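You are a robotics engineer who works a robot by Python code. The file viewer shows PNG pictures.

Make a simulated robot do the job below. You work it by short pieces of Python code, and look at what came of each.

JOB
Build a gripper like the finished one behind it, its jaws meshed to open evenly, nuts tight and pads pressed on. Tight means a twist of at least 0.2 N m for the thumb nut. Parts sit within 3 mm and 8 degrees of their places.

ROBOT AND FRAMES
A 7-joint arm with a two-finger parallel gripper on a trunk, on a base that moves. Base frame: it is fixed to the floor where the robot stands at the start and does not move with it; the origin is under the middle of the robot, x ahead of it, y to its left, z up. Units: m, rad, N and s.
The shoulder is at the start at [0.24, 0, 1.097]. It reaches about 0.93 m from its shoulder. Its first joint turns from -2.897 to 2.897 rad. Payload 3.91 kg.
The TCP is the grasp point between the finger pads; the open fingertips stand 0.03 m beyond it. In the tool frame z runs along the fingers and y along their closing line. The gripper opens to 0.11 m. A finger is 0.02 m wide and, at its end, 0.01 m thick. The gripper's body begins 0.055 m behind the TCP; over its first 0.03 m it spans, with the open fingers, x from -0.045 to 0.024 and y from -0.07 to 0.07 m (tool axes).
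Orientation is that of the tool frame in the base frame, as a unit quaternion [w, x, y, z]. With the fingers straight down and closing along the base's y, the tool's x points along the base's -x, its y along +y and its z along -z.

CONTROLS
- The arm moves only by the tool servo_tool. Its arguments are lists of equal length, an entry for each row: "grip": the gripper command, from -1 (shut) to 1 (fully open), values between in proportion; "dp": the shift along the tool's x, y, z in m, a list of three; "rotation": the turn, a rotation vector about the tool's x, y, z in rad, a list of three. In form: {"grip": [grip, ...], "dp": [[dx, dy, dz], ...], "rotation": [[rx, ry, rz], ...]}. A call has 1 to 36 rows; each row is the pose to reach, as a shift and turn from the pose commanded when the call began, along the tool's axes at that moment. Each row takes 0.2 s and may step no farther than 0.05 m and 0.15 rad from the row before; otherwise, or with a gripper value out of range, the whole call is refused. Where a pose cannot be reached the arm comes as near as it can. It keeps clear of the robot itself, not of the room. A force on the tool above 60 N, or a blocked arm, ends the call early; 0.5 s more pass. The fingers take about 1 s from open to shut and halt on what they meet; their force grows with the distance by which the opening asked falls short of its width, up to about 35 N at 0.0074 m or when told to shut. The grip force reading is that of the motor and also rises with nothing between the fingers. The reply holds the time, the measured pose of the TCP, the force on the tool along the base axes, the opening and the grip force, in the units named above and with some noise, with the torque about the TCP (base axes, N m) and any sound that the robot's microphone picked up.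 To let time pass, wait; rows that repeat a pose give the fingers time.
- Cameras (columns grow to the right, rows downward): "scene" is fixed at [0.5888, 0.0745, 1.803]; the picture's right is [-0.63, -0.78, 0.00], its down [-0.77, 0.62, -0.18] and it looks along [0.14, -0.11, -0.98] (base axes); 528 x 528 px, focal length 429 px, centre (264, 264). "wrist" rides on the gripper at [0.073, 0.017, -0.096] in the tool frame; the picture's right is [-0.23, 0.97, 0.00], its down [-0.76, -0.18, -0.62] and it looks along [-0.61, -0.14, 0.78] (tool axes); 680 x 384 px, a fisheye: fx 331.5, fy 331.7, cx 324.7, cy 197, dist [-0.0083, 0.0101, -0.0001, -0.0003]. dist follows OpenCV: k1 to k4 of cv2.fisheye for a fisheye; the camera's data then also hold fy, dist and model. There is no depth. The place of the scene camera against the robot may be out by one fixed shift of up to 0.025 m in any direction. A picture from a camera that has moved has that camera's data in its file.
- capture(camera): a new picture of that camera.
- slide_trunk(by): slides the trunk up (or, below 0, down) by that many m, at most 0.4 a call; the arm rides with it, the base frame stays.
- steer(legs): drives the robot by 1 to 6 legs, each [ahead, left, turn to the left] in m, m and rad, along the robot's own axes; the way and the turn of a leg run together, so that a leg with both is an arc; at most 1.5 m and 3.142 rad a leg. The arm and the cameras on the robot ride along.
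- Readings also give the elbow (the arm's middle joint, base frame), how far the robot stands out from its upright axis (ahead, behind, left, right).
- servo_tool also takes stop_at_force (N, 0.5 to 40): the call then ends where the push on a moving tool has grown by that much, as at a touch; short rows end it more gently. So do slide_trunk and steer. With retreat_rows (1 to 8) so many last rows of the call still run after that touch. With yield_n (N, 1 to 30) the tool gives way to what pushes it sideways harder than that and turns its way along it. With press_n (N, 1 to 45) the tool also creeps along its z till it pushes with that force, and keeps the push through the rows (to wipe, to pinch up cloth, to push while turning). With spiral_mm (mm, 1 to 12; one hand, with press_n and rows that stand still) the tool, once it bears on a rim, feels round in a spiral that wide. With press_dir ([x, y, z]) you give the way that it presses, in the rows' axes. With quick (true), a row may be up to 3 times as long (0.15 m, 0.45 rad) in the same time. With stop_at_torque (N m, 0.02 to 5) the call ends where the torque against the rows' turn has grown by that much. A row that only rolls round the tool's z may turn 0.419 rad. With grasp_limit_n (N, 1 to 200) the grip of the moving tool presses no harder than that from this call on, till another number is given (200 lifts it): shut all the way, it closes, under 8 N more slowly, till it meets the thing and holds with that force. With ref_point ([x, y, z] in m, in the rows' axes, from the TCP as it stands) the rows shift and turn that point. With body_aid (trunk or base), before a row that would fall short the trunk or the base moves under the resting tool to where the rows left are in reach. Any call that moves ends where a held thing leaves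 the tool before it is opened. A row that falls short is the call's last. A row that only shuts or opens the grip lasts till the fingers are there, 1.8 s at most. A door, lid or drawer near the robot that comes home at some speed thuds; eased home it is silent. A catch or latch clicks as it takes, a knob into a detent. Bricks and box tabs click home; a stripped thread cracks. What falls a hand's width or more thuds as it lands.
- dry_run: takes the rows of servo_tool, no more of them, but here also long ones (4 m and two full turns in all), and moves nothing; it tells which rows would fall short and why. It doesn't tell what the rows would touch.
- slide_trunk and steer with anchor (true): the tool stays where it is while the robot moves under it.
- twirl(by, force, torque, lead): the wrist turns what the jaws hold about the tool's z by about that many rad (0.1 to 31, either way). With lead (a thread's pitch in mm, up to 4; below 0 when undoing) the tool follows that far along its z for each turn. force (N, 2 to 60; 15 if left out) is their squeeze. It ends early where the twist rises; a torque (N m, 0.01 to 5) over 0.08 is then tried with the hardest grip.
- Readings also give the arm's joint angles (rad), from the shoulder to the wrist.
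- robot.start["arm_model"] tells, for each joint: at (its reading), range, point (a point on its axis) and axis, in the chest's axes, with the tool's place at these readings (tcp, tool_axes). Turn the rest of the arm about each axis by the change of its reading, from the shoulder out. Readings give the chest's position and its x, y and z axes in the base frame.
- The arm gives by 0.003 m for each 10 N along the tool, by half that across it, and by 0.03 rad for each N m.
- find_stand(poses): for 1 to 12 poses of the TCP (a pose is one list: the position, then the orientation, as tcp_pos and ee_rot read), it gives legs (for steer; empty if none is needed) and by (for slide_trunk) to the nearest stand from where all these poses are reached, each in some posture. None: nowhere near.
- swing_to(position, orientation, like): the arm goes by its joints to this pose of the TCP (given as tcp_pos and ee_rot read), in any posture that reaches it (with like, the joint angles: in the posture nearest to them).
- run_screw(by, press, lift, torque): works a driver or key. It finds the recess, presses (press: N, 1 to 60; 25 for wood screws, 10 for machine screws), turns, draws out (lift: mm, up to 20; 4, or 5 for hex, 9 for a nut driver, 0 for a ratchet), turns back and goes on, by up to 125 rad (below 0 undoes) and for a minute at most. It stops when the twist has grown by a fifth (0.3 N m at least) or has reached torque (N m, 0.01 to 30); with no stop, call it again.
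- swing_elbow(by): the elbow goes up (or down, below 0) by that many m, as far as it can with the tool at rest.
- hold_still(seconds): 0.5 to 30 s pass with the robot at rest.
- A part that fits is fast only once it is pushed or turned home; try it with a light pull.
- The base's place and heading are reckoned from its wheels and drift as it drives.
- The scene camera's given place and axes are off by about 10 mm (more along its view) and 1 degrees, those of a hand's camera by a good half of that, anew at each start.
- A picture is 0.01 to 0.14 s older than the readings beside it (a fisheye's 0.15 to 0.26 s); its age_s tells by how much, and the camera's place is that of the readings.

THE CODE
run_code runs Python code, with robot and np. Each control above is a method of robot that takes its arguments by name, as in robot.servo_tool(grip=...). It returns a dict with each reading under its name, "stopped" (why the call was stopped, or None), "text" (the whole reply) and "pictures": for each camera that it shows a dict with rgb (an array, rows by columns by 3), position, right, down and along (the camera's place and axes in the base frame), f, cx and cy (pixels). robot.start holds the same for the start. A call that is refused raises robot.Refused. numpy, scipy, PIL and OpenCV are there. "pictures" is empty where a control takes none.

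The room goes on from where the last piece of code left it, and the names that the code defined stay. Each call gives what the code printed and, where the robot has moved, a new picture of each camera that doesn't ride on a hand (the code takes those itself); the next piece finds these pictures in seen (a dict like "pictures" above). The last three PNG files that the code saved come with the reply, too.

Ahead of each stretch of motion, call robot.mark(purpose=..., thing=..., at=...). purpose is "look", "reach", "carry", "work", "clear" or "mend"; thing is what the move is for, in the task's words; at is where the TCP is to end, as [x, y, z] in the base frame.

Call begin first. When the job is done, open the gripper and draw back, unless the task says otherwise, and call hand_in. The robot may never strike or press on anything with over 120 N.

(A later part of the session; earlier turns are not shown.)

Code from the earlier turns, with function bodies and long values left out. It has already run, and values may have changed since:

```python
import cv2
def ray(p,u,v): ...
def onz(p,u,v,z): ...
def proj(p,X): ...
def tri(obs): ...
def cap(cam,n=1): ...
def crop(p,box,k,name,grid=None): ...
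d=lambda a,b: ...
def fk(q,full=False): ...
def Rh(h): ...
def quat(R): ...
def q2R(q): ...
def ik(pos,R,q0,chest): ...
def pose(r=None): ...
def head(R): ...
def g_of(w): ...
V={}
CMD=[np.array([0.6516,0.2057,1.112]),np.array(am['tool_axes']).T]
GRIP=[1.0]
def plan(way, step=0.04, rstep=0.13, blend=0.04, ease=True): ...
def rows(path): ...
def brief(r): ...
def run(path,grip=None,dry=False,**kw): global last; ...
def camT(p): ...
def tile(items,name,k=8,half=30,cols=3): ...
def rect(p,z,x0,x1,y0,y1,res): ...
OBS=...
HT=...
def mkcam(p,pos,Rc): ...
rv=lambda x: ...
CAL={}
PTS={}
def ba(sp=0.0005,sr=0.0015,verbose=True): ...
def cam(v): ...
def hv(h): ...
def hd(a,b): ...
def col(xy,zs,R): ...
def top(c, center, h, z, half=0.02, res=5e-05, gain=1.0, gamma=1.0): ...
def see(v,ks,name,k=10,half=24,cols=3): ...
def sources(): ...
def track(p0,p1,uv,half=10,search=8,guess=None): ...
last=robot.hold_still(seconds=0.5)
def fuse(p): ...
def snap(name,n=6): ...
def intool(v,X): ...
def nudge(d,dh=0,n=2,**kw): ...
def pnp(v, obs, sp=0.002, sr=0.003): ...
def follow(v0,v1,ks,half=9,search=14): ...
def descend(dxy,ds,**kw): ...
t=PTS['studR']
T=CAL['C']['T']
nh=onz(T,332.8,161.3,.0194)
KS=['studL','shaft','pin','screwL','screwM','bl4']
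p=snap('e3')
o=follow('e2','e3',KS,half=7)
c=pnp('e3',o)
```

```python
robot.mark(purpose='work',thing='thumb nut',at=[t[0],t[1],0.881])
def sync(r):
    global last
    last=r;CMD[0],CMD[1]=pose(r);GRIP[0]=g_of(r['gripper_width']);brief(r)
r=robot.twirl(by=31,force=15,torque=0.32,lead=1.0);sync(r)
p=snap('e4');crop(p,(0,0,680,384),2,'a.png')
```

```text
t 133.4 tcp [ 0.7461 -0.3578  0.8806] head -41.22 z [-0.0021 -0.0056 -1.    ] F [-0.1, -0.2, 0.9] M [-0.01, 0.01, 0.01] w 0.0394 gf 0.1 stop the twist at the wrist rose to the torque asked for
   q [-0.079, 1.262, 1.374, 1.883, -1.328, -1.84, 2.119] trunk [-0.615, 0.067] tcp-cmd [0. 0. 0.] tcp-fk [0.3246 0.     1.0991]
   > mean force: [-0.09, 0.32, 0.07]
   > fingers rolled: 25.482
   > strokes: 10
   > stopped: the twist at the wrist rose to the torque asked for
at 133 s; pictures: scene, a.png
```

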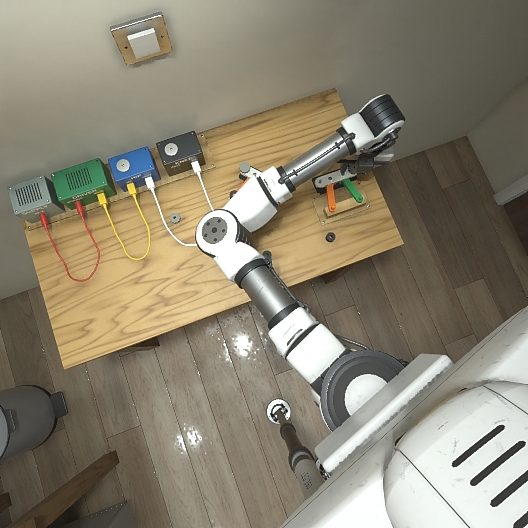

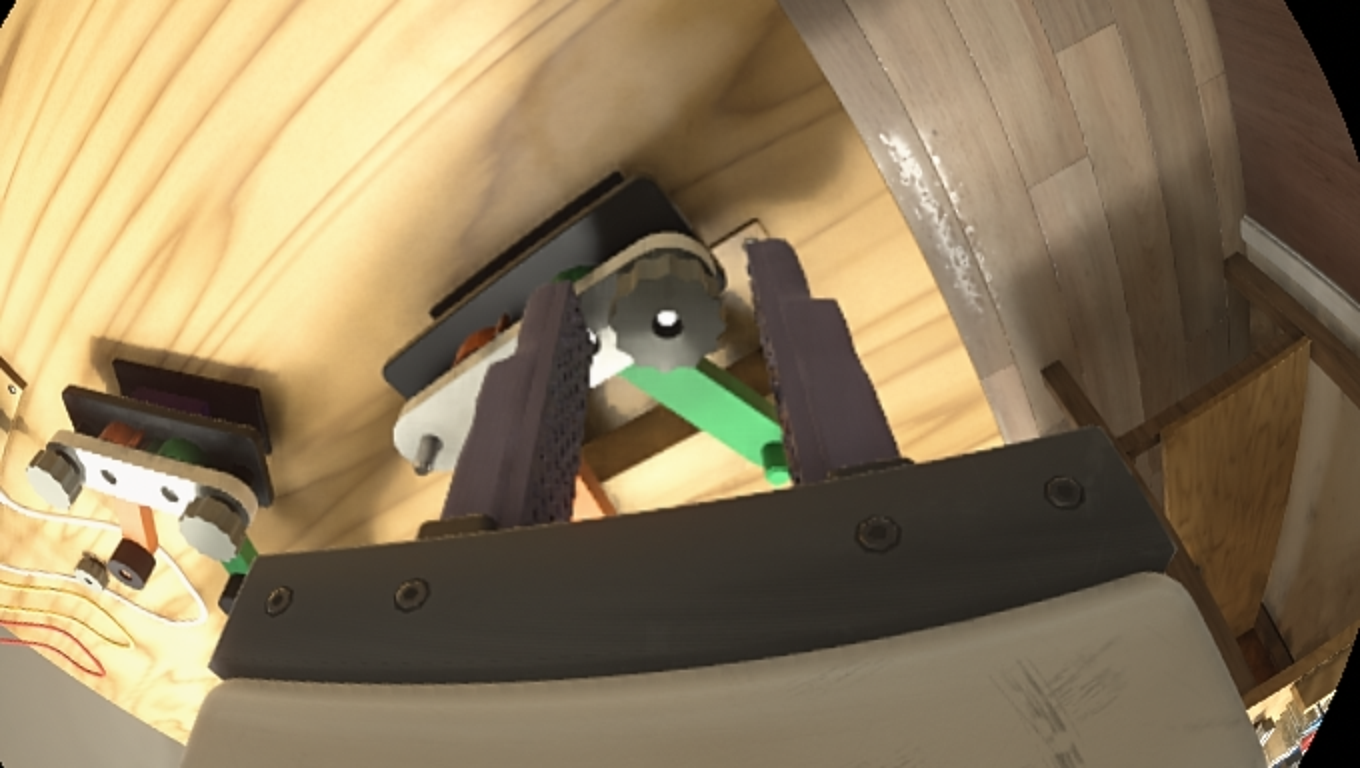

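```python
c=cam('e4');X=PTS['studR'];a=proj(c,[X,[X[0],X[1],.862],[X[0],X[1],.865]]);print(a,last['elbow'])
tile([(p,333,160,a)],'c.png',k=14,half=20)
g=PTS['nut1'].copy();g[2]=.862
robot.mark(purpose='reach',thing='thumb nut',at=[g[0],g[1],0.833])
pa=plan([((CMD[0][0],CMD[0][1],0.925),-40),((g[0]-.025,g[1]-.05,0.915),62),(g,71)])
pa=pa+pa[-1:]
r=run(pa,grip=g_of(.042));print(last['elbow'])
p=snap('m1');crop(p,(0,0,680,384),2,'a.png')
see('m1',['nut1'],'b.png',k=10,half=32)
```

```text
[[333.6906 159.1359]
 [333.828  162.8072]
 [333.9666 166.5325]] [0.7702, -0.008, 0.9968]
t 137.8 tcp [0.9251 0.0357 0.862 ] head 71.20 z [ 0.  0. -1.] F [-0.7, 0.5, 0.9] M [0.0, 0.0, 0.03] w 0.0425 gf 0.0 stop None
   q [-0.972, 1.421, 1.529, 1.799, -1.433, -1.646, 1.08] trunk [-0.615, 0.067] tcp-cmd [-0.0019 -0.0001  0.    ] tcp-fk [ 0.3242 -0.0003  1.0974]
   > joints allow a turn about the tool's z of: [1.92, -4.189]
[0.6546, 0.2761, 1.0463]
nut1 [334.5115 129.9096]
at 138 s; pictures: scene, c.png, a.png, b.png
```

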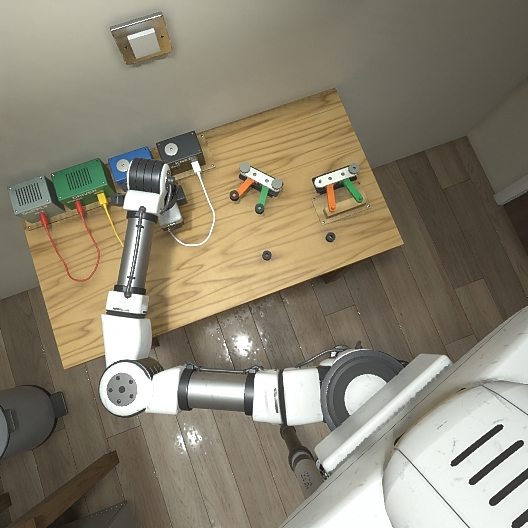

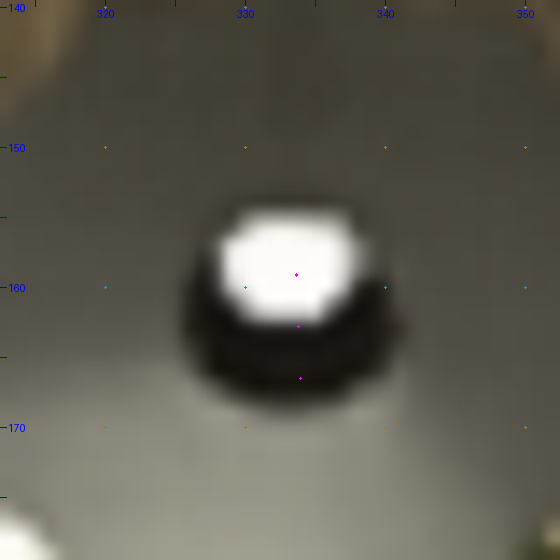

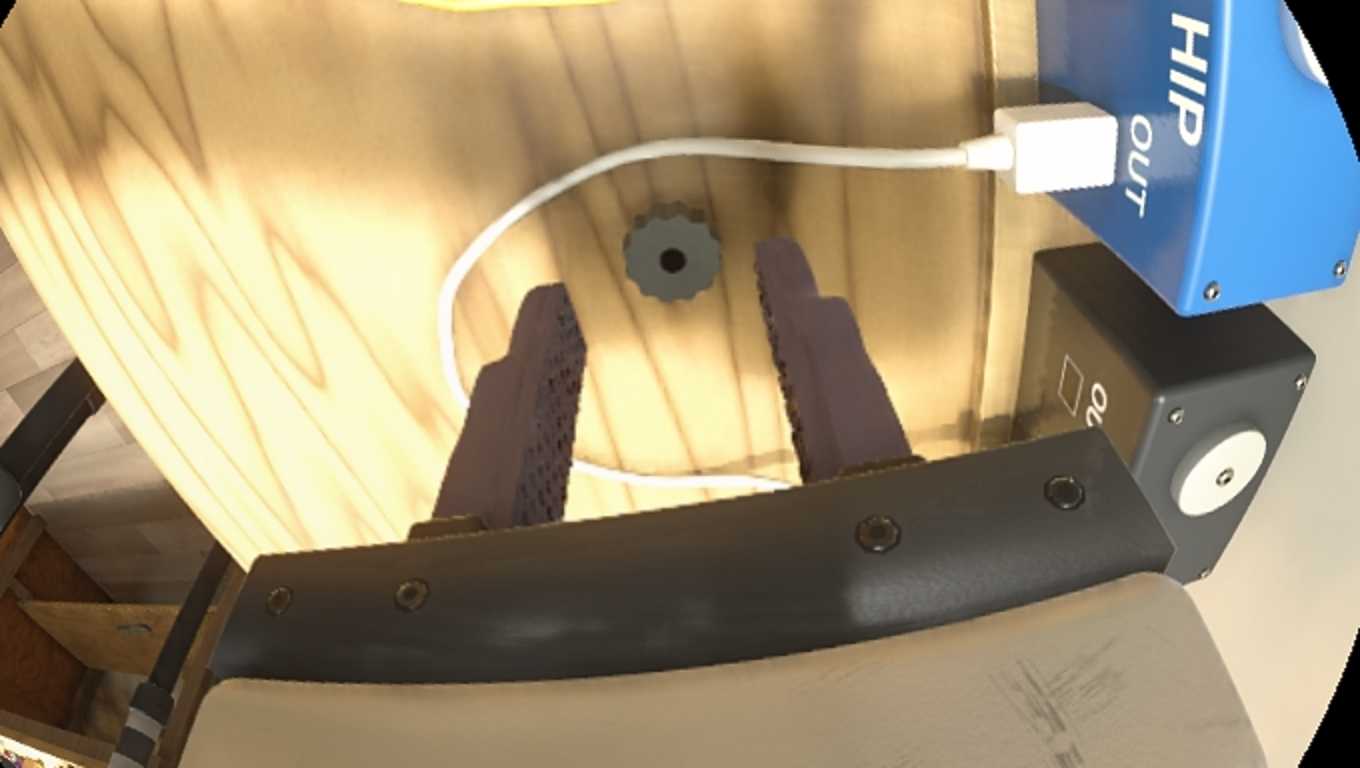

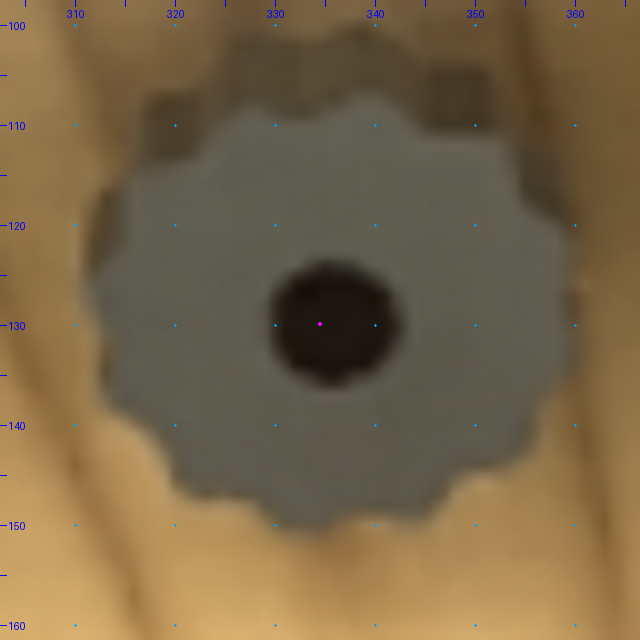

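```python
c=cam('m1');X=onz(c,336,129.8,.814);print(X,c['tcp'],CMD[0])
g=X+(CMD[0]-c['tcp'])*.3
r=run(col(g,[.855,.845,.837,.834,.8335],71),grip=g_of(0.038),stop_at_force=5)
p=snap('m2')
def blob(p,uv,half=11):
    g_=cv2.cvtColor(p['rgb'],cv2.COLOR_RGB2GRAY).astype(float);u,v=int(round(uv[0])),int(round(uv[1]))
    s=cv2.resize(g_[v-half:v+half+1,u-half:u+half+1],None,fx=8,fy=8,interpolation=cv2.INTER_CUBIC)
    th=(np.percentile(s,8)+np.percentile(s,60))/2
    nn,lab,st,ce=cv2.connectedComponentsWithStats((s<th).astype(np.uint8));i=1+st[1:,4].argmax()
    return np.array([u-half,v-half])+(ce[i]+.5)/8-.5
e=proj(T,[[0,0,.0195]]);b=blob(p,e[0]);print(b,onz(T,*b,.0195))
tile([(p,*e[0],[e[0],b])],'a.png',k=8,half=40)
```

```text
[0.9276 0.0354 0.814 ] [0.9258 0.0362 0.8624] [0.927  0.0358 0.862 ]
t 139.4 tcp [0.9265 0.035  0.8344] head 71.20 z [ 0.  0. -1.] F [-0.6, 0.0, 0.6] M [-0.01, 0.0, 0.02] w 0.0379 gf 0.0 stop None
   q [-0.97, 1.388, 1.58, 1.784, -1.391, -1.602, 1.086] trunk [-0.615, 0.067] tcp-cmd [-0.0015 -0.0003  0.0009] tcp-fk [0.3248 0.0004 1.1008]
   > joints allow a turn about the tool's z of: [1.92, -4.189]
[332.4892 155.5079] [0.0024 0.0004 0.0195]
at 139 s; pictures: scene, a.png
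```

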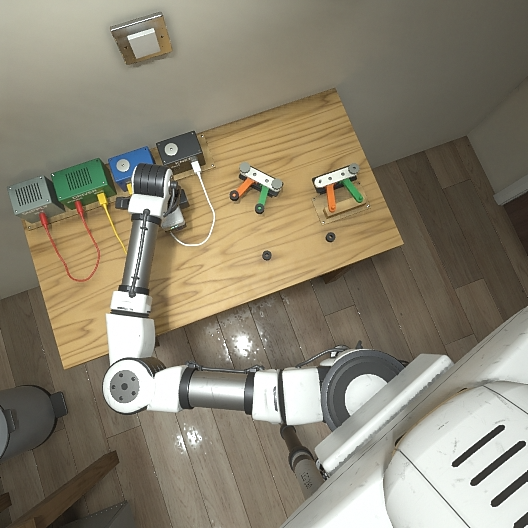

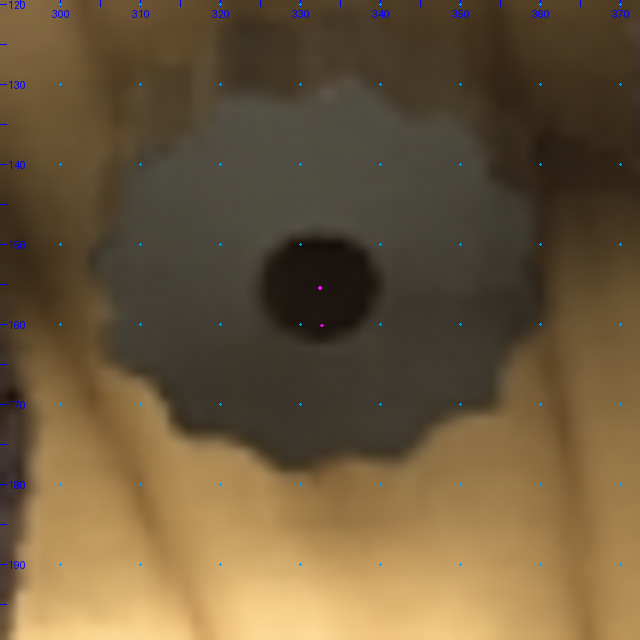

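```python
b_=CMD[0]+CMD[1]@np.array([.002,.0004,.0003]);R_=CMD[1].copy()
r=run([(CMD[0]+(b_-CMD[0])*.8,R_),(b_,R_),(b_,R_)],grip=[g_of(.036),g_of(.032),-1])
p=snap('m3');b=blob(p,e[0]);zn=cam('m3')['tcp'][2]-.814;print(b,zn,onz(T,*b,zn))
assert 0.018<r['gripper_width']<0.028 and abs(onz(T,*b,zn)[0])<.002
t=PTS['studL'];g=CMD[0].copy()
robot.mark(purpose='carry',thing='thumb nut',at=[t[0],t[1],0.886])
pa=plan([((g[0]-.005,g[1]-.01,0.885),76),((g[0]-.06,g[1]-.10,0.922),105),((t[0]+.002,t[1]+.004,0.916),155),((t[0],t[1],0.897),155)])
pa=pa[:-1]+col(t,[.8985,.897],155)
r=run(pa)
p=snap('f1');crop(p,(0,0,680,384),2,'a.png');b=blob(p,e[0]);nh=onz(T,*b,zn);print(b,nh)
see('f1',['studR','pin','shaft','screwL','screwM','bl4','bl1','gpeg2'],'b.png',k=10,half=18,cols=4)
```

```text
t 140.7 tcp [0.9269 0.0373 0.8338] head 71.20 z [ 0.  0. -1.] F [-0.1, 0.0, 1.0] M [0.01, -0.01, -0.02] w 0.0243 gf 35.2 stop None
   q [-0.974, 1.388, 1.58, 1.782, -1.389, -1.602, 1.093] trunk [-0.615, 0.067] tcp-cmd [-0.0021  0.0002  0.0006] tcp-fk [ 0.3246 -0.0002  1.1003]
   > joints allow a turn about the tool's z of: [1.92, -4.189]
[333.4123 162.3665] 0.019799105617170465 [-0.0014  0.      0.0198]
t 144.2 tcp [ 0.7725 -0.2777  0.8972] head 154.93 z [-0.0009 -0.0039 -1.    ] F [0.0, -0.4, -0.7] M [0.03, -0.01, 0.0] w 0.0243 gf 35.0 stop None
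   q [-0.326, 1.442, 1.478, 2.011, -1.494, -1.705, -1.236] trunk [-0.615, 0.067] tcp-cmd [0.0003 0.0005 0.0002] tcp-fk [0.3245 0.0006 1.0982]
   > joints allow a turn about the tool's z of: [4.189, -1.745]
[333.7007 162.3945] [-0.0014  0.0001  0.0198]
studR [191.397  184.8636]
pin [234.542  157.9387]
shaft [286.8922 140.6251]
screwL [346.2323  56.6378]
screwM [182.071  120.5059]
bl4 [152.9516  86.2273]
bl1 [309.8476  15.3042]
gpeg2 [145.3959  71.0627]
at 144 s; pictures: scene, a.png, b.png
```

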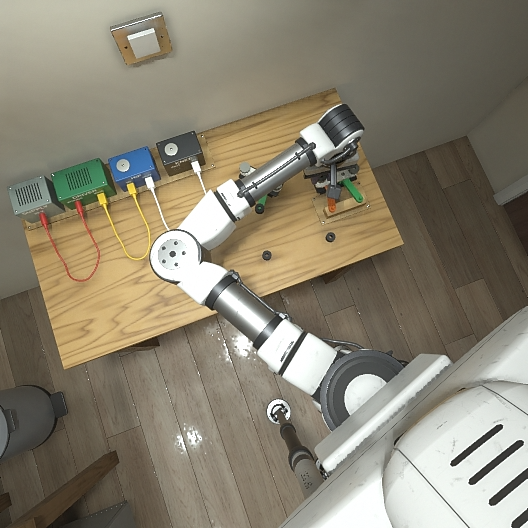

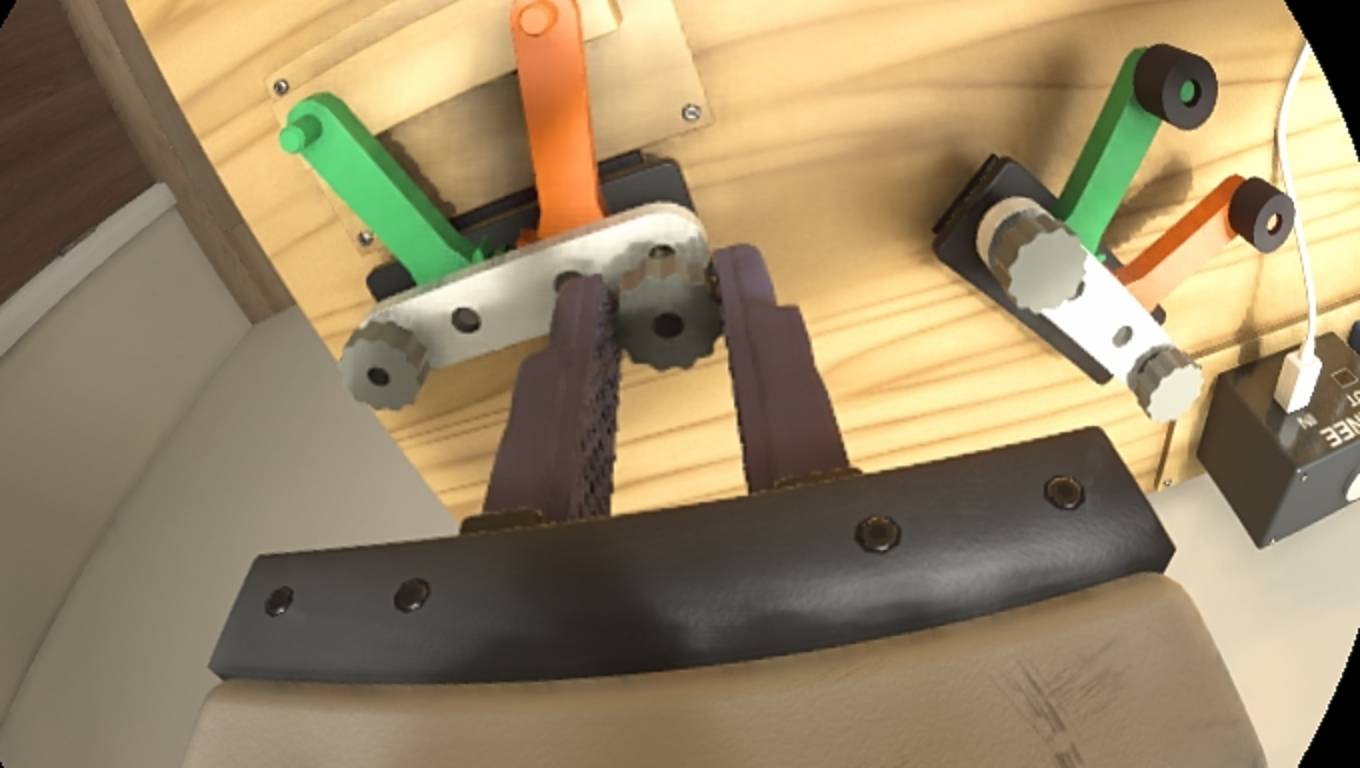

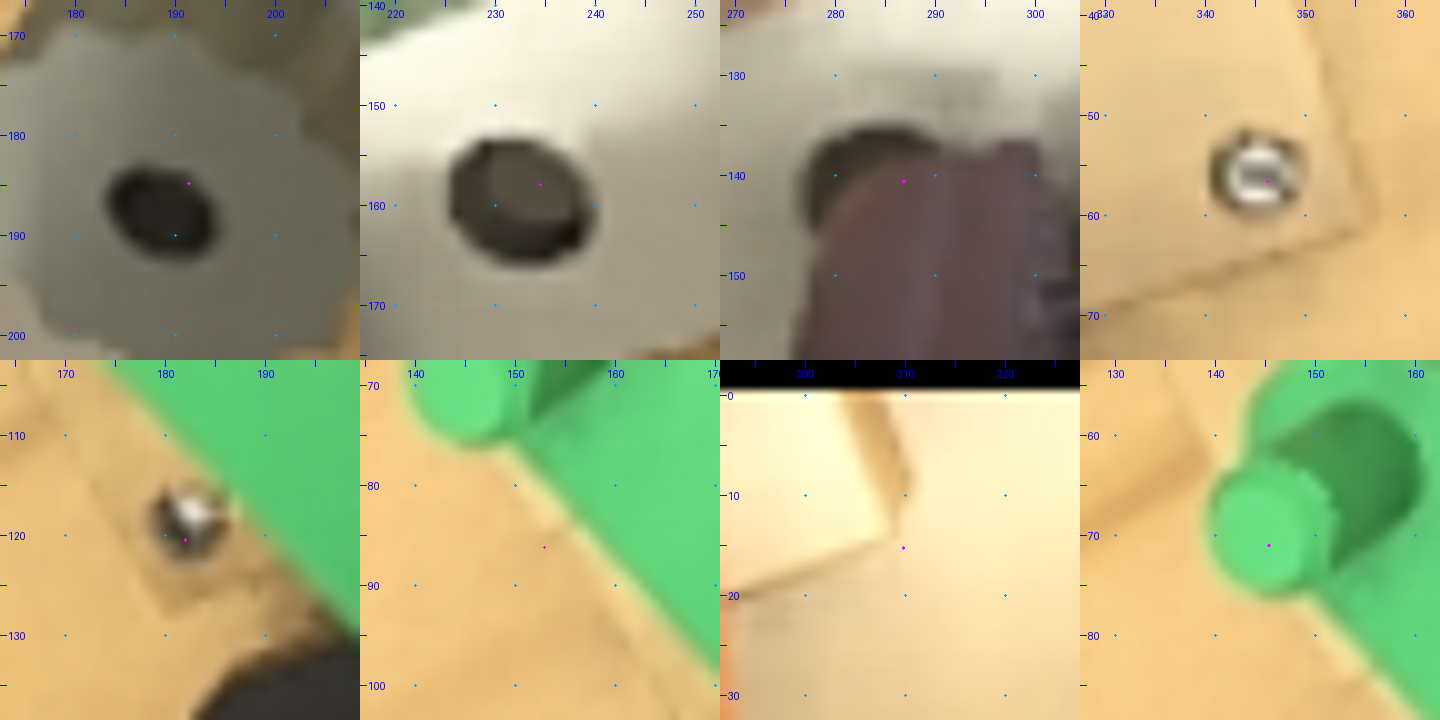

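```python
PTS['nutR']=np.array([.7452,-.3573,.862])
o=dict(nutR=(188.6,187.9),pin=(233.8,157.2),screwL=(345.4,56),screwM=(182.3,119),bl1=(309,14),gpeg2=(144.6,70.3))
OBS['nutR']={};HT['nutR']=(.062,.0005)
for k,a in o.items(): OBS[k]['f1']=a
c=pnp('f1',o);off=intool('f1',PTS['studL'])-nh;print('off',off,c['R'][:,2])
r=nudge([off[0],off[1],.0032],n=3)
p=snap('f2');KS=list(o)
o=follow('f1','f2',KS,half=7)
for k,a in o.items(): OBS[k]['f2']=a
c=pnp('f2',o);off=intool('f2',PTS['studL'])-nh;print('off',off,c['R'][:,2])
```

```text
pnp [ 0.0007  0.0001 -0.0002  0.0029 -0.0004  0.0004] [ 0.3 -0.7 -0.1 -0.   0.3 -0.2 -0.7  0.8  0.   0.3 -0.1 -0. ]
off [ 0.0024 -0.0005  0.0178] [-0.0008 -0.0075 -1.    ]
t 145.0 tcp [ 0.7711 -0.2799  0.8934] head 154.82 z [-0.0009 -0.0039 -1.    ] F [0.1, 0.1, -0.7] M [0.0, -0.05, 0.01] w 0.0243 gf 35.0 stop None
   q [-0.326, 1.436, 1.484, 2.019, -1.489, -1.702, -1.243] trunk [-0.615, 0.067] tcp-cmd [ 0.0013 -0.0022 -0.0004] tcp-fk [ 0.3266 -0.0013  1.0978]
   > joints allow a turn about the tool's z of: [4.189, -1.745]
nutR [189.7492 196.0821] 0.97
pin [234.783  164.8447] 0.98
screwL [347.7575  61.9885] 0.86
screwM [183.1541 124.7803] 0.9
bl1 [310.941   20.2383] 0.96
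gpeg2 [144.7653  77.525 ] 0.95
pnp [ 0.0005  0.0017 -0.0002  0.0039  0.      0.0002] [ 0.3 -0.9  0.2 -0.1  0.2 -0.1 -0.8  0.9  0.   0.4 -0.3 -0.1]
off [-0.0006 -0.      0.0142] [-0.0035 -0.0087 -1.    ]
at 145 s; pictures: scene
```

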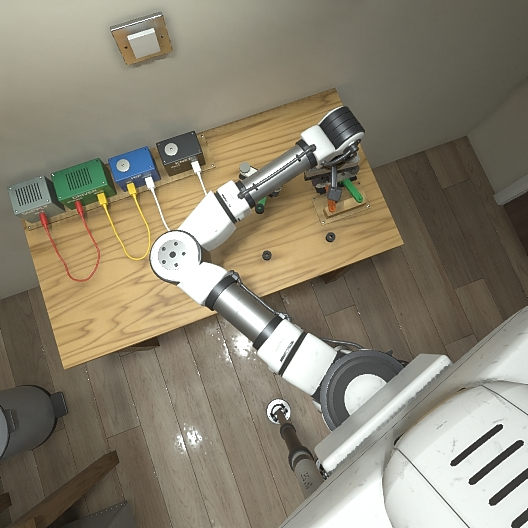

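```python
r=descend((-.0005,0),np.r_[.0001,np.arange(1,13)*.001],stop_at_force=4)
p=snap('f3')
o=follow('f2','f3',KS,half=7)
for k,a in o.items(): OBS[k]['f3']=a
c=pnp('f3',o);print('off',intool('f3',PTS['studL'])-nh,c['R'][:,2],c['tcp'],blob(p,e[0]))
crop(p,(270,70,420,200),7,'a.png')
```

```text
t 146.5 tcp [ 0.7698 -0.2785  0.8926] head 154.82 z [-0.0009 -0.0039 -1.    ] F [0.6, 0.6, 0.7] M [0.01, -0.01, -0.03] w 0.0243 gf 35.0 stop stopped in row 5: the force on the tool changed by as much as was asked; the commanded pose now lies on the row's line, as far along as the tool got
   q [-0.326, 1.435, 1.485, 2.018, -1.485, -1.703, -1.243] trunk [-0.613, 0.069] tcp-cmd [0. 0. 0.] tcp-fk [ 0.3244 -0.0001  1.0977]
   > joints allow a turn about the tool's z of: [4.189, -1.745]
   > stopped in row 5: the force on the tool changed by as much as was asked; the commanded pose now lies on the row's line, as far along as the tool got
nutR [189.6003 196.7817] 0.97
pin [234.956  165.2029] 0.98
screwL [348.2599  61.7548] 0.79
screwM [182.6742 125.08  ] 0.96
bl1 [311.378   19.6599] 0.97
gpeg2 [144.0628  77.3437] 0.97
pnp [ 0.0008  0.0006 -0.0002  0.0048 -0.0004  0.0018] [ 0.2 -1.   0.2 -0.  -0.6  0.7  0.2  0.2 -0.3 -0.1]
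off [-0.0002  0.0005  0.013 ] [-0.0027 -0.0085 -1.    ] [ 0.7706 -0.2778  0.8925] [333.5926 162.3729]
at 147 s; pictures: scene, a.png
```

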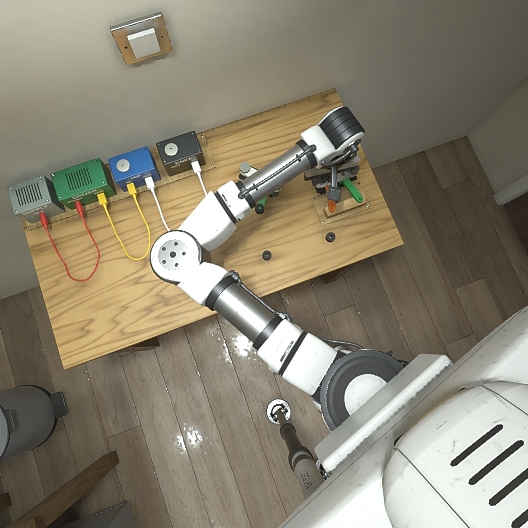

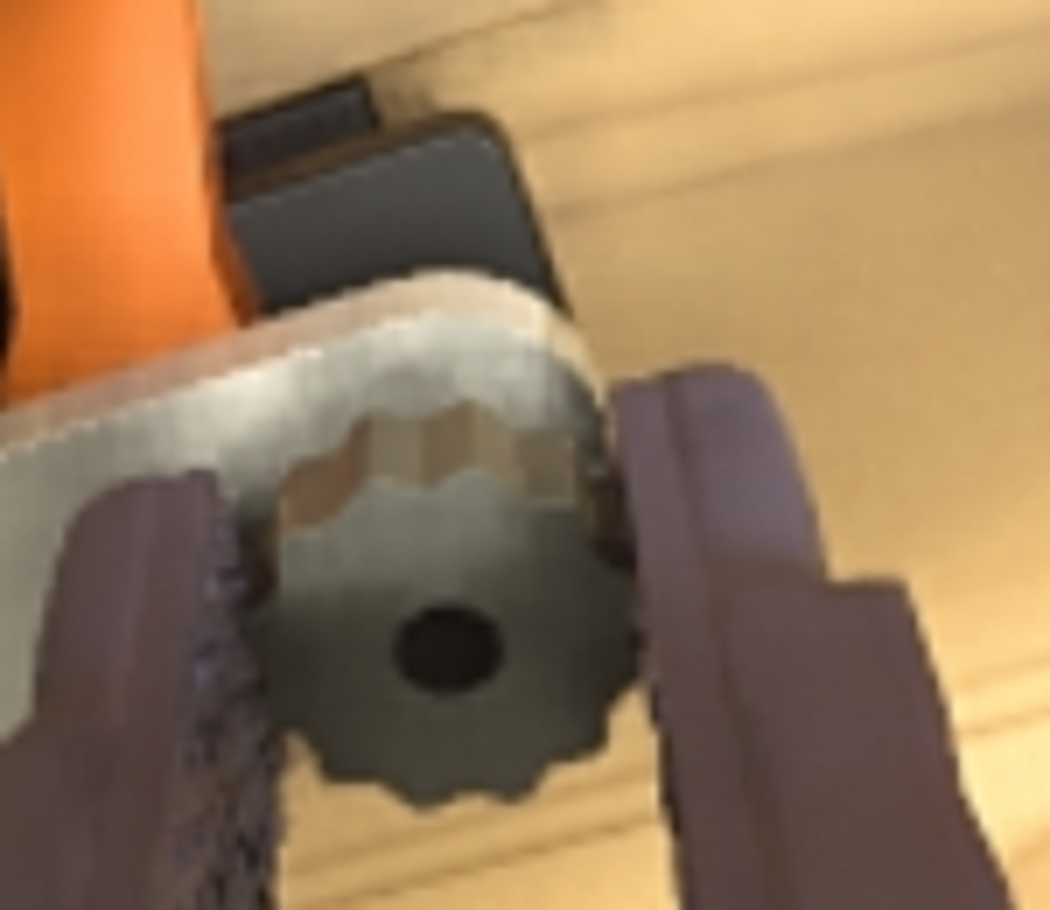

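```python
PTS['mG']=np.array([0.8105,-0.1276,0.8528]);PTS['mO']=np.array([0.8716,-0.1019,0.8527]);PTS['mH']=np.array([0.8822,-0.1711,0.848])
its=[]
for v,ks in (('f3',['mG','mO','mH','opeg2','screwK','bl3','screwL','screwM','pin','nutR']),('k1',['mG','mO']),('j2',['mG','mO','mH']),('e1',['mH']),('e4',['mO','mH'])):
    for k in ks:
        a=proj(cam(v),PTS[k])[0];its.append((V[v],*a,[a]));print(v,k,a)
tile(its,'a.png',k=10,half=13,cols=6)
X=PTS['studL'];circ=lambda X,r,z:[[X[0]+r*np.cos(a),X[1]+r*np.sin(a),z] for a in np.linspace(0,6.28,30)]
a=proj(cam('f1'),circ(X,.0033,.848)+circ(X,.0125,.848))
tile([(V['f1'],330,122,a)],'b.png',k=14,half=32)
```

```text
f3 mG [602.7636  52.7102]
f3 mO [643.4246 118.278 ]
f3 mH [566.6632 175.832 ]
f3 opeg2 [267.4648  15.8868]
f3 screwK [139.4131  48.6691]
f3 bl3 [133.2695  58.4592]
f3 screwL [348.7469  61.4806]
f3 screwM [182.0374 125.8255]
f3 pin [235.1356 165.1802]
f3 nutR [189.8391 195.8102]
k1 mG [635.4736 198.9097]
k1 mO [633.738  244.5809]
j2 mG [ 94.0288 239.2932]
j2 mO [ 26.2977 211.6338]
j2 mH [ 27.6379 136.8744]
e1 mH [631.7765 171.922 ]
e4 mO [ 61.9206 286.6138]
e4 mH [ 53.3958 237.7854]
at 147 s; pictures: a.png, b.png
```

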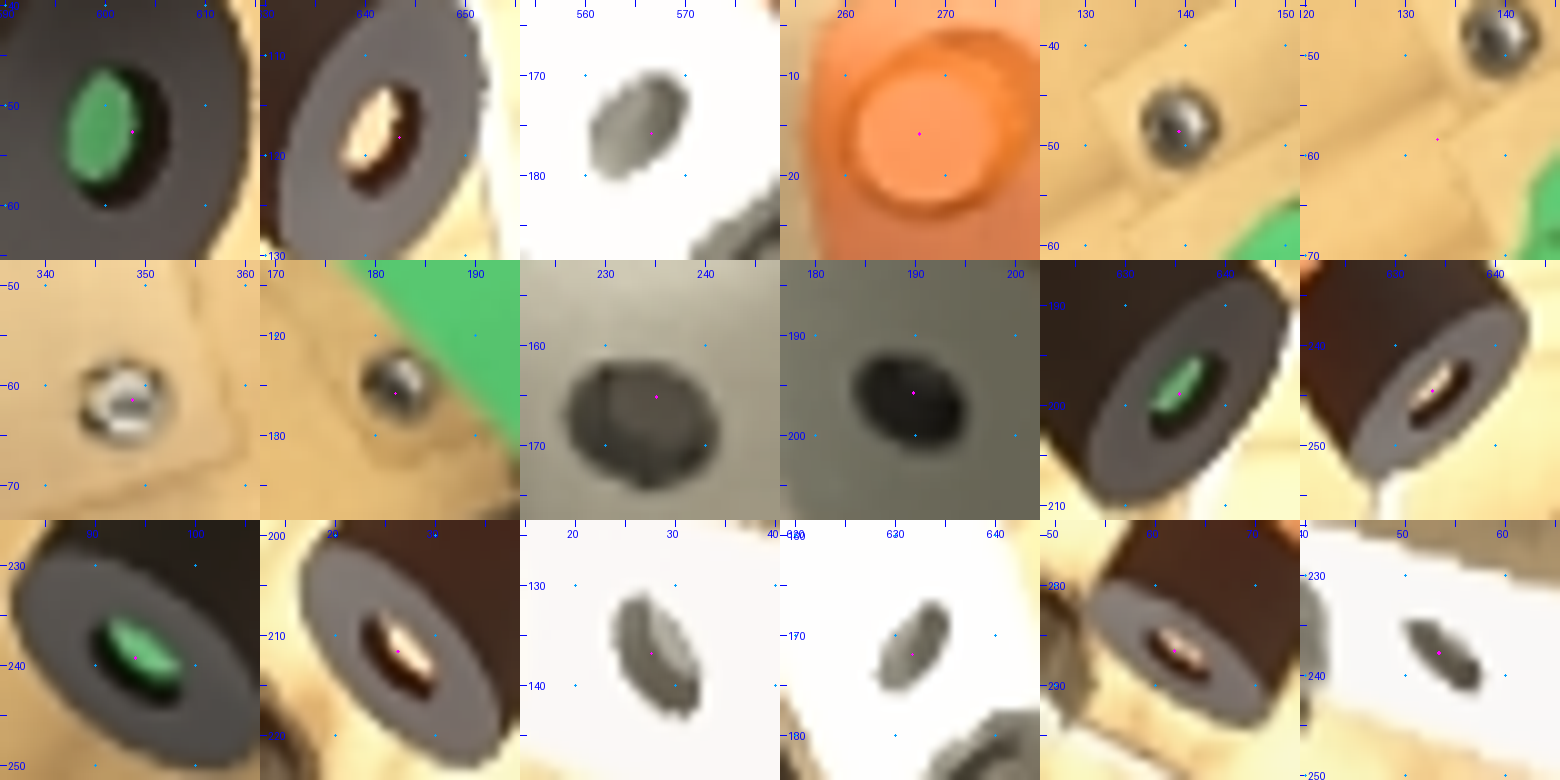

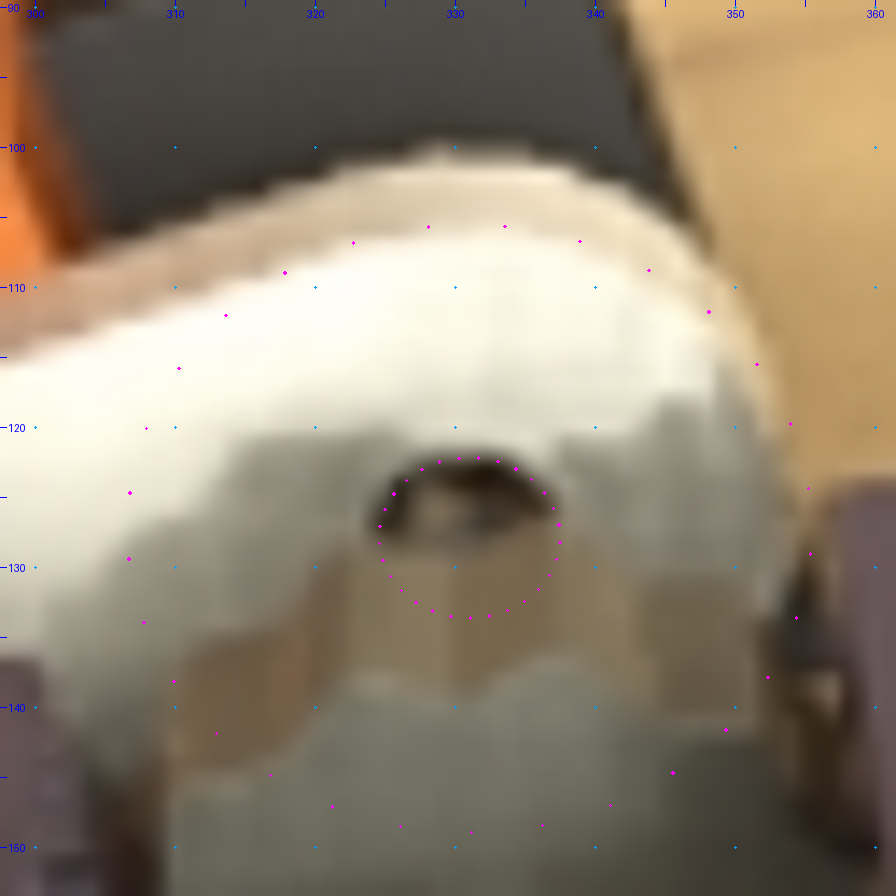

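```python
OBS['mG']={'j1':(136.6,202),'f3':(601.2,53.2),'k1':(636.2,199),'j2':(94.1,239.6)}
OBS['mO']={'j1':(62,177.2),'f3':(641.8,118.5),'k1':(634.2,244.7),'j2':(26.3,212)}
OBS['mH']={'j1':(75.4,93.6),'f3':(565.3,175),'j2':(28,137.1),'e1':(631.9,171.1)}
OBS['opeg2']['f3']=(268.2,16);OBS['screwK']['f3']=(139.4,48.3);OBS['screwL']['f3']=(348.2,61.8)
ba(sp=0.0012,sr=0.004,verbose=['studL','nutR','opeg2','gpeg2','pin'])
T=CAL['C']['T']
for zz in (.019,.0198,.0205): print(zz,intool('f3',PTS['studL'])-onz(T,333.6,162.4,zz))
print('first nut engaged',intool('e3',PTS['studR'])-onz(T,332.8,161.3,.0194),cam('f3')['R'][:,2])
print([(k,V[k]['tcp'][2],V[k]['tcp_read'][2],V[k]['cmd'][0][2]) for k in ('n2','n3','m2','m3')])
tile([(V['e3'],333,158),(V['f3'],333,158)],'a.png',k=10,half=36)
```

```text
cost 72.47470177215456 dof 378
HE [ 0.003  -0.0021 -0.0078  0.0015 -0.0084 -0.0017] [0.0004 0.0002 0.0007 0.0016 0.0014 0.0015]
S [-0.006  -0.0029 -0.0044 -0.0036  0.0239  0.0019]
zt 0.800002082674564 0.0004780260222745724 fing [-0.0006  0.0008  0.0004]
d1 [-0.0005  0.0006  0.0016 -0.0007 -0.0018  0.0002]
d2 [ 0.0003  0.0012  0.0009 -0.0007 -0.002   0.0006]
d4 [-0.0007 -0.0001 -0.0008  0.0002  0.0012 -0.0004]
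e1 [ 0.0001 -0.0007 -0.0002 -0.0013 -0.0002  0.0011]
e2 [-0.0001  0.      0.0008 -0.001   0.0008  0.0001]
e3 [-0.     -0.0001  0.0001 -0.0015  0.0012  0.0001]
f1 [ 0.0005  0.      0.0002  0.0019 -0.001  -0.0008]
f2 [ 0.0003  0.0015  0.0001  0.0027 -0.0004 -0.0008]
f3 [ 0.0005  0.0005  0.0003  0.0009 -0.001  -0.0011]
g1 [ 0.0001 -0.0005 -0.0004 -0.0005  0.0004 -0.    ]
j1 [-0.0006  0.0025  0.0006 -0.0003  0.0012 -0.0104]
j2 [-0.0003 -0.0006 -0.0006 -0.0008 -0.0007 -0.0003]
j3 [-0.0004 -0.0009 -0.0003 -0.0019  0.0008  0.0006]
j4 [-0.0003 -0.0005 -0.0006 -0.0012  0.0001  0.0015]
j5 [-0.0004 -0.0001 -0.0008 -0.0008 -0.      0.0022]
j6 [ 0.0006 -0.0003 -0.0007  0.0001 -0.0021  0.0007]
k1 [ 0.0005 -0.0005 -0.0003  0.0015  0.0009 -0.0001]
k2 [ 0.0003 -0.0004  0.0009  0.0004  0.0021 -0.0013]
k4 [-0.0001  0.0005 -0.0001  0.0012  0.0012 -0.0007]
n1 [-0.0004 -0.0002 -0.0002  0.0002  0.0002  0.    ]
o1 [ 0.0001 -0.0004 -0.0006 -0.0011 -0.0007  0.0006]
o2 [ 0.0006 -0.0007 -0.0002  0.0028 -0.0004  0.0022]
o3 [ 0.0004 -0.0001 -0.0008  0.      0.0003 -0.0006]
w1 [-0.0005  0.0002  0.0013  0.0005 -0.0001 -0.0001]
studL [ 0.7721 -0.2784  0.8595] sd [0.0003 0.0003 0.0006] {'S': [-0.0, 0.4], 'j2': [-0.0, -0.1], 'j3': [0.0, -0.1], 'j4': [-0.2, 0.1], 'j6': [0.1, 0.2], 'k1': [0.1, 0.2], 'k2': [0.1, -0.3], 'd4': [-0.1, -0.0], 'e1': [-0.1, -0.2], 'e2': [-0.1, 0.2], 'e3': [-0.1, 0.2]}
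pin [ 0.7533 -0.3332  0.8452] sd [0.0003 0.0003 0.0006] {'S': [-0.1, 0.2], 'w1': [-0.2, 0.2], 'j1': [0.2, -0.2], 'j2': [0.0, -0.1], 'j3': [-0.2, 0.2], 'j4': [0.0, -0.1], 'j5': [-0.0, -0.1], 'j6': [0.3, 0.2], 'k4': [0.1, 0.2], 'd4': [0.0, -0.2], 'e1': [-0.2, 0.1], 'e2': [0.0, -0.1], 'e3': [-0.2, 0.1], 'f1': [-0.0, -0.2], 'f2': [0.3, -0.2], 'f3': [0.2, -0.1]}
opeg2 [ 0.7064 -0.2631  0.8512] sd [0.0003 0.0003 0.0006] {'j6': [0.3, -0.1], 'k1': [-0.1, -0.1], 'k2': [-0.1, 0.1], 'd1': [-0.0, -0.2], 'k4': [0.2, 0.0], 'd2': [-0.2, -0.3], 'f3': [-0.1, 0.1]}
gpeg2 [ 0.6838 -0.3289  0.8507] sd [0.0004 0.0004 0.0006] {'d1': [0.1, -0.1], 'k4': [-0.1, 0.1], 'd2': [-0.1, 0.2], 'e1': [0.0, 0.1], 'f1': [0.2, -0.1], 'f2': [-0.1, -0.1], 'f3': [-0.0, -0.2]}
nutR [ 0.7455 -0.3583  0.862 ] sd [0.0004 0.0007 0.0007] {'f1': [0.0, 0.2], 'f2': [0.0, -0.1], 'f3': [-0.1, -0.1]}
0.019 [-0.0008  0.0003  0.0145]
0.0198 [-0.0003  0.0004  0.0137]
0.0205 [0.0001 0.0005 0.013 ]
first nut engaged [0.0005 0.0003 0.0071] [-0.0005 -0.0051 -1.    ]
[('n2', np.float64(0.8329746134754193), np.float64(0.8333), np.float64(0.8335)), ('n3', np.float64(0.8329760318833191), np.float64(0.8333), np.float64(0.8335)), ('m2', np.float64(0.8340334576888863), np.float64(0.8344), np.float64(0.8335)), ('m3', np.float64(0.8337991056171704), np.float64(0.8338), np.float64(0.8332))]
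at 147 s; pictures: a.png
```

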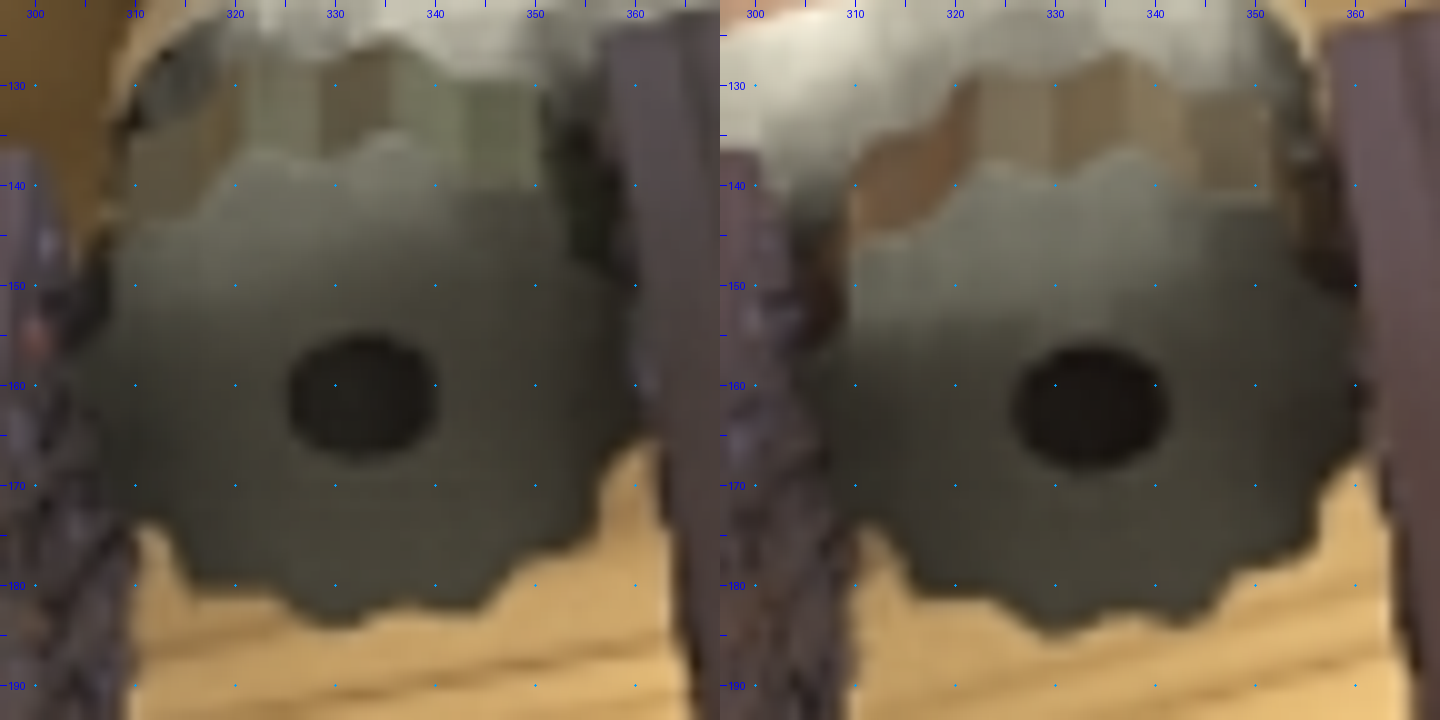

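```python
nh=onz(T,333.6,162.4,.0198)
r=descend((-.0007,.0001),np.r_[-.0001,0,np.arange(1,12)*.001],stop_at_force=5)
p=snap('f4');KS=KS+['opeg2','mG','mO','mH','screwK']
o=follow('f3','f4',KS,half=7)
for k,a in o.items(): OBS[k]['f4']=a
c=pnp('f4',o);print('off',intool('f4',PTS['studL'])-nh,c['R'][:,2],c['tcp'],blob(p,e[0]))
```

```text
t 149.3 tcp [ 0.7707 -0.2781  0.886 ] head 154.93 z [-0.003   0.0048 -1.    ] F [0.2, 1.5, 0.8] M [0.03, -0.02, -0.01] w 0.0243 gf 34.6 stop stopped in row 12: the force on the tool changed by as much as was asked; the commanded pose now lies on the row's line, as far along as the tool got
   q [-0.326, 1.428, 1.497, 2.014, -1.473, -1.7, -1.239] trunk [-0.613, 0.069] tcp-cmd [0. 0. 0.] tcp-fk [ 0.3243 -0.0002  1.0973]
   > joints allow a turn about the tool's z of: [4.189, -1.745]
   > stopped in row 12: the force on the tool changed by as much as was asked; the commanded pose now lies on the row's line, as far along as the tool got
nutR [184.0956 204.4281] 0.99
pin [230.522  171.7223] 0.98
screwL [347.1817  64.6053] 0.72
screwM [177.3699 129.7212] 0.91
bl1 [308.9613  20.9659] 0.94
gpeg2 [136.2443  81.6426] 0.97
opeg2 [263.6192  17.8762] 0.91
mG [607.1726  55.9745] 0.99
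mO [646.73   122.3695] 0.99
mH [569.0468 180.1948] 0.98
screwK [132.8003  51.3323] 0.97
pnp [ 0.0003  0.0001  0.0003  0.0022 -0.0016 -0.0009] [-0.  -0.1  0.2 -0.1 -0.2  0.3  0.1  0.3 -0.1 -0.1 -0.1 -0.2  0.1  0.
 -0.1 -0.1 -0.  -0.   0.1 -0. ]
off [ 0.0001 -0.0003  0.0071] [-0.0004  0.0001 -1.    ] [ 0.7709 -0.2777  0.8864] [333.5236 162.242 ]
at 149 s; pictures: scene
```

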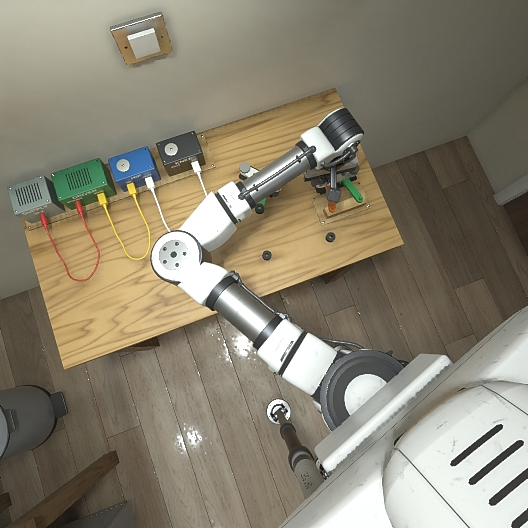

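```python
robot.mark(purpose='work',thing='thumb nut',at=[t[0],t[1],0.881])
ecc=np.array([-.0012,0,0]);ctr=CMD[0]+CMD[1]@ecc;R0=CMD[1].copy()
pa=[]
for a in np.linspace(0,2.9,21)[1:]:
    R_=R0@rv([0,0,a]);pa.append((ctr-R_@ecc-np.array([0,0,.0003+a/6.283*.001]),R_))
r=run(pa,stop_at_torque=0.25)
p=snap('f5');print(blob(p,e[0]));crop(p,(0,0,680,384),2,'a.png')
```

```text
t 153.8 tcp [ 0.7734 -0.278   0.8854] head -11.36 z [ 0.0002  0.002  -1.    ] F [3.0, 2.2, -1.0] M [-0.03, 0.03, 0.04] w 0.0242 gf 35.4 stop None
   q [-0.326, 1.506, 1.545, 2.007, -1.522, -1.625, 1.662] trunk [-0.613, 0.069] tcp-cmd [0.0002 0.0008 0.0002] tcp-fk [0.3253 0.001  1.0962]
   > joints allow a turn about the tool's z of: [1.222, -4.712]
[333.3311 162.1944]
at 154 s; pictures: scene, a.png
```

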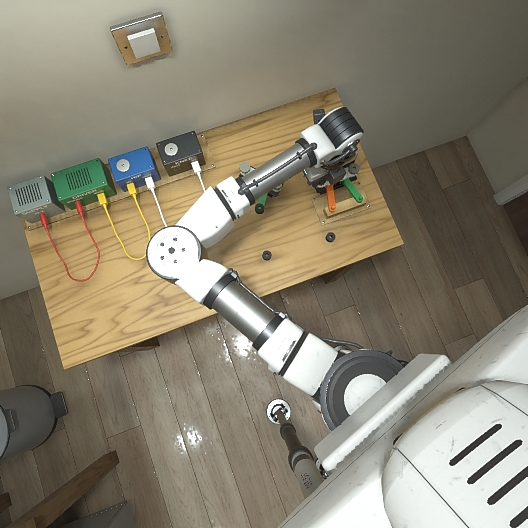

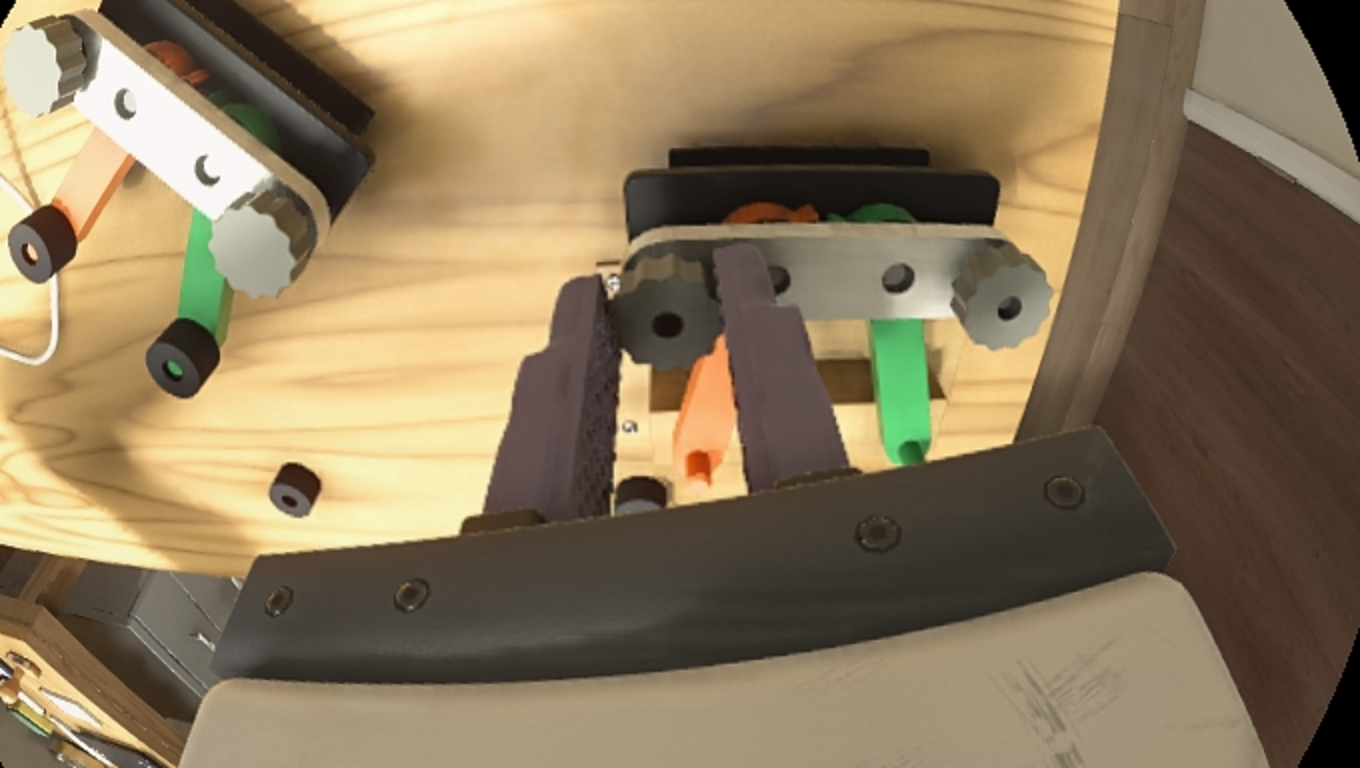

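```python
c_=np.array([ctr[0]+.0002,ctr[1]+.0003,CMD[0][2]]);R1=CMD[1].copy()
pa=[(c_,R1)]*3+[(c_,R1@rv([0,0,-a])) for a in np.linspace(0,2.9,9)[1:]]
r=run(pa,grip=g_of(.034))
r=robot.twirl(by=31,force=15,torque=0.32,lead=1.0);sync(r);print(r['elbow'])
p=snap('f6');crop(p,(0,0,680,384),2,'a.png')
c=cam('f6');X=PTS['studL'];a=proj(c,[X,[X[0],X[1],.862],[X[0],X[1],.865]]);print(a)
tile([(p,333,160,a)],'c.png',k=14,half=20)
```

```text
t 156.4 tcp [ 0.7712 -0.2781  0.8856] head 155.18 z [ 0.0039 -0.0009 -1.    ] F [-0.2, -1.1, -1.5] M [0.01, 0.01, 0.06] w 0.0343 gf 0.1 stop None
   q [-0.325, 1.419, 1.492, 2.016, -1.463, -1.705, -1.244] trunk [-0.613, 0.069] tcp-cmd [-0.0011  0.0002  0.0004] tcp-fk [0.3249 0.0008 1.0971]
   > joints allow a turn about the tool's z of: [4.189, -1.745]
t 216.2 tcp [ 0.7724 -0.2776  0.8819] head 102.34 z [ 0.0031 -0.0153 -0.9999] F [0.3, -0.2, -0.3] M [-0.02, -0.03, -0.02] w 0.0393 gf 0.0 stop the twist at the wrist rose to the torque asked for
   q [-0.271, 1.084, 1.265, 2.021, -1.218, -2.012, -0.236] trunk [-0.613, 0.07] tcp-cmd [0. 0. 0.] tcp-fk [0.3248 0.0007 1.0971]
   > mean force: [0.12, -0.32, -0.11]
   > fingers rolled: 22.881
   > strokes: 10
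   > stopped: the twist at the wrist rose to the torque asked for
[0.7442, 0.0537, 0.9385]
[[332.3661 156.773 ]
 [332.4517 159.8065]
 [332.5578 163.5896]]
at 216 s; pictures: scene, a.png, c.png
```

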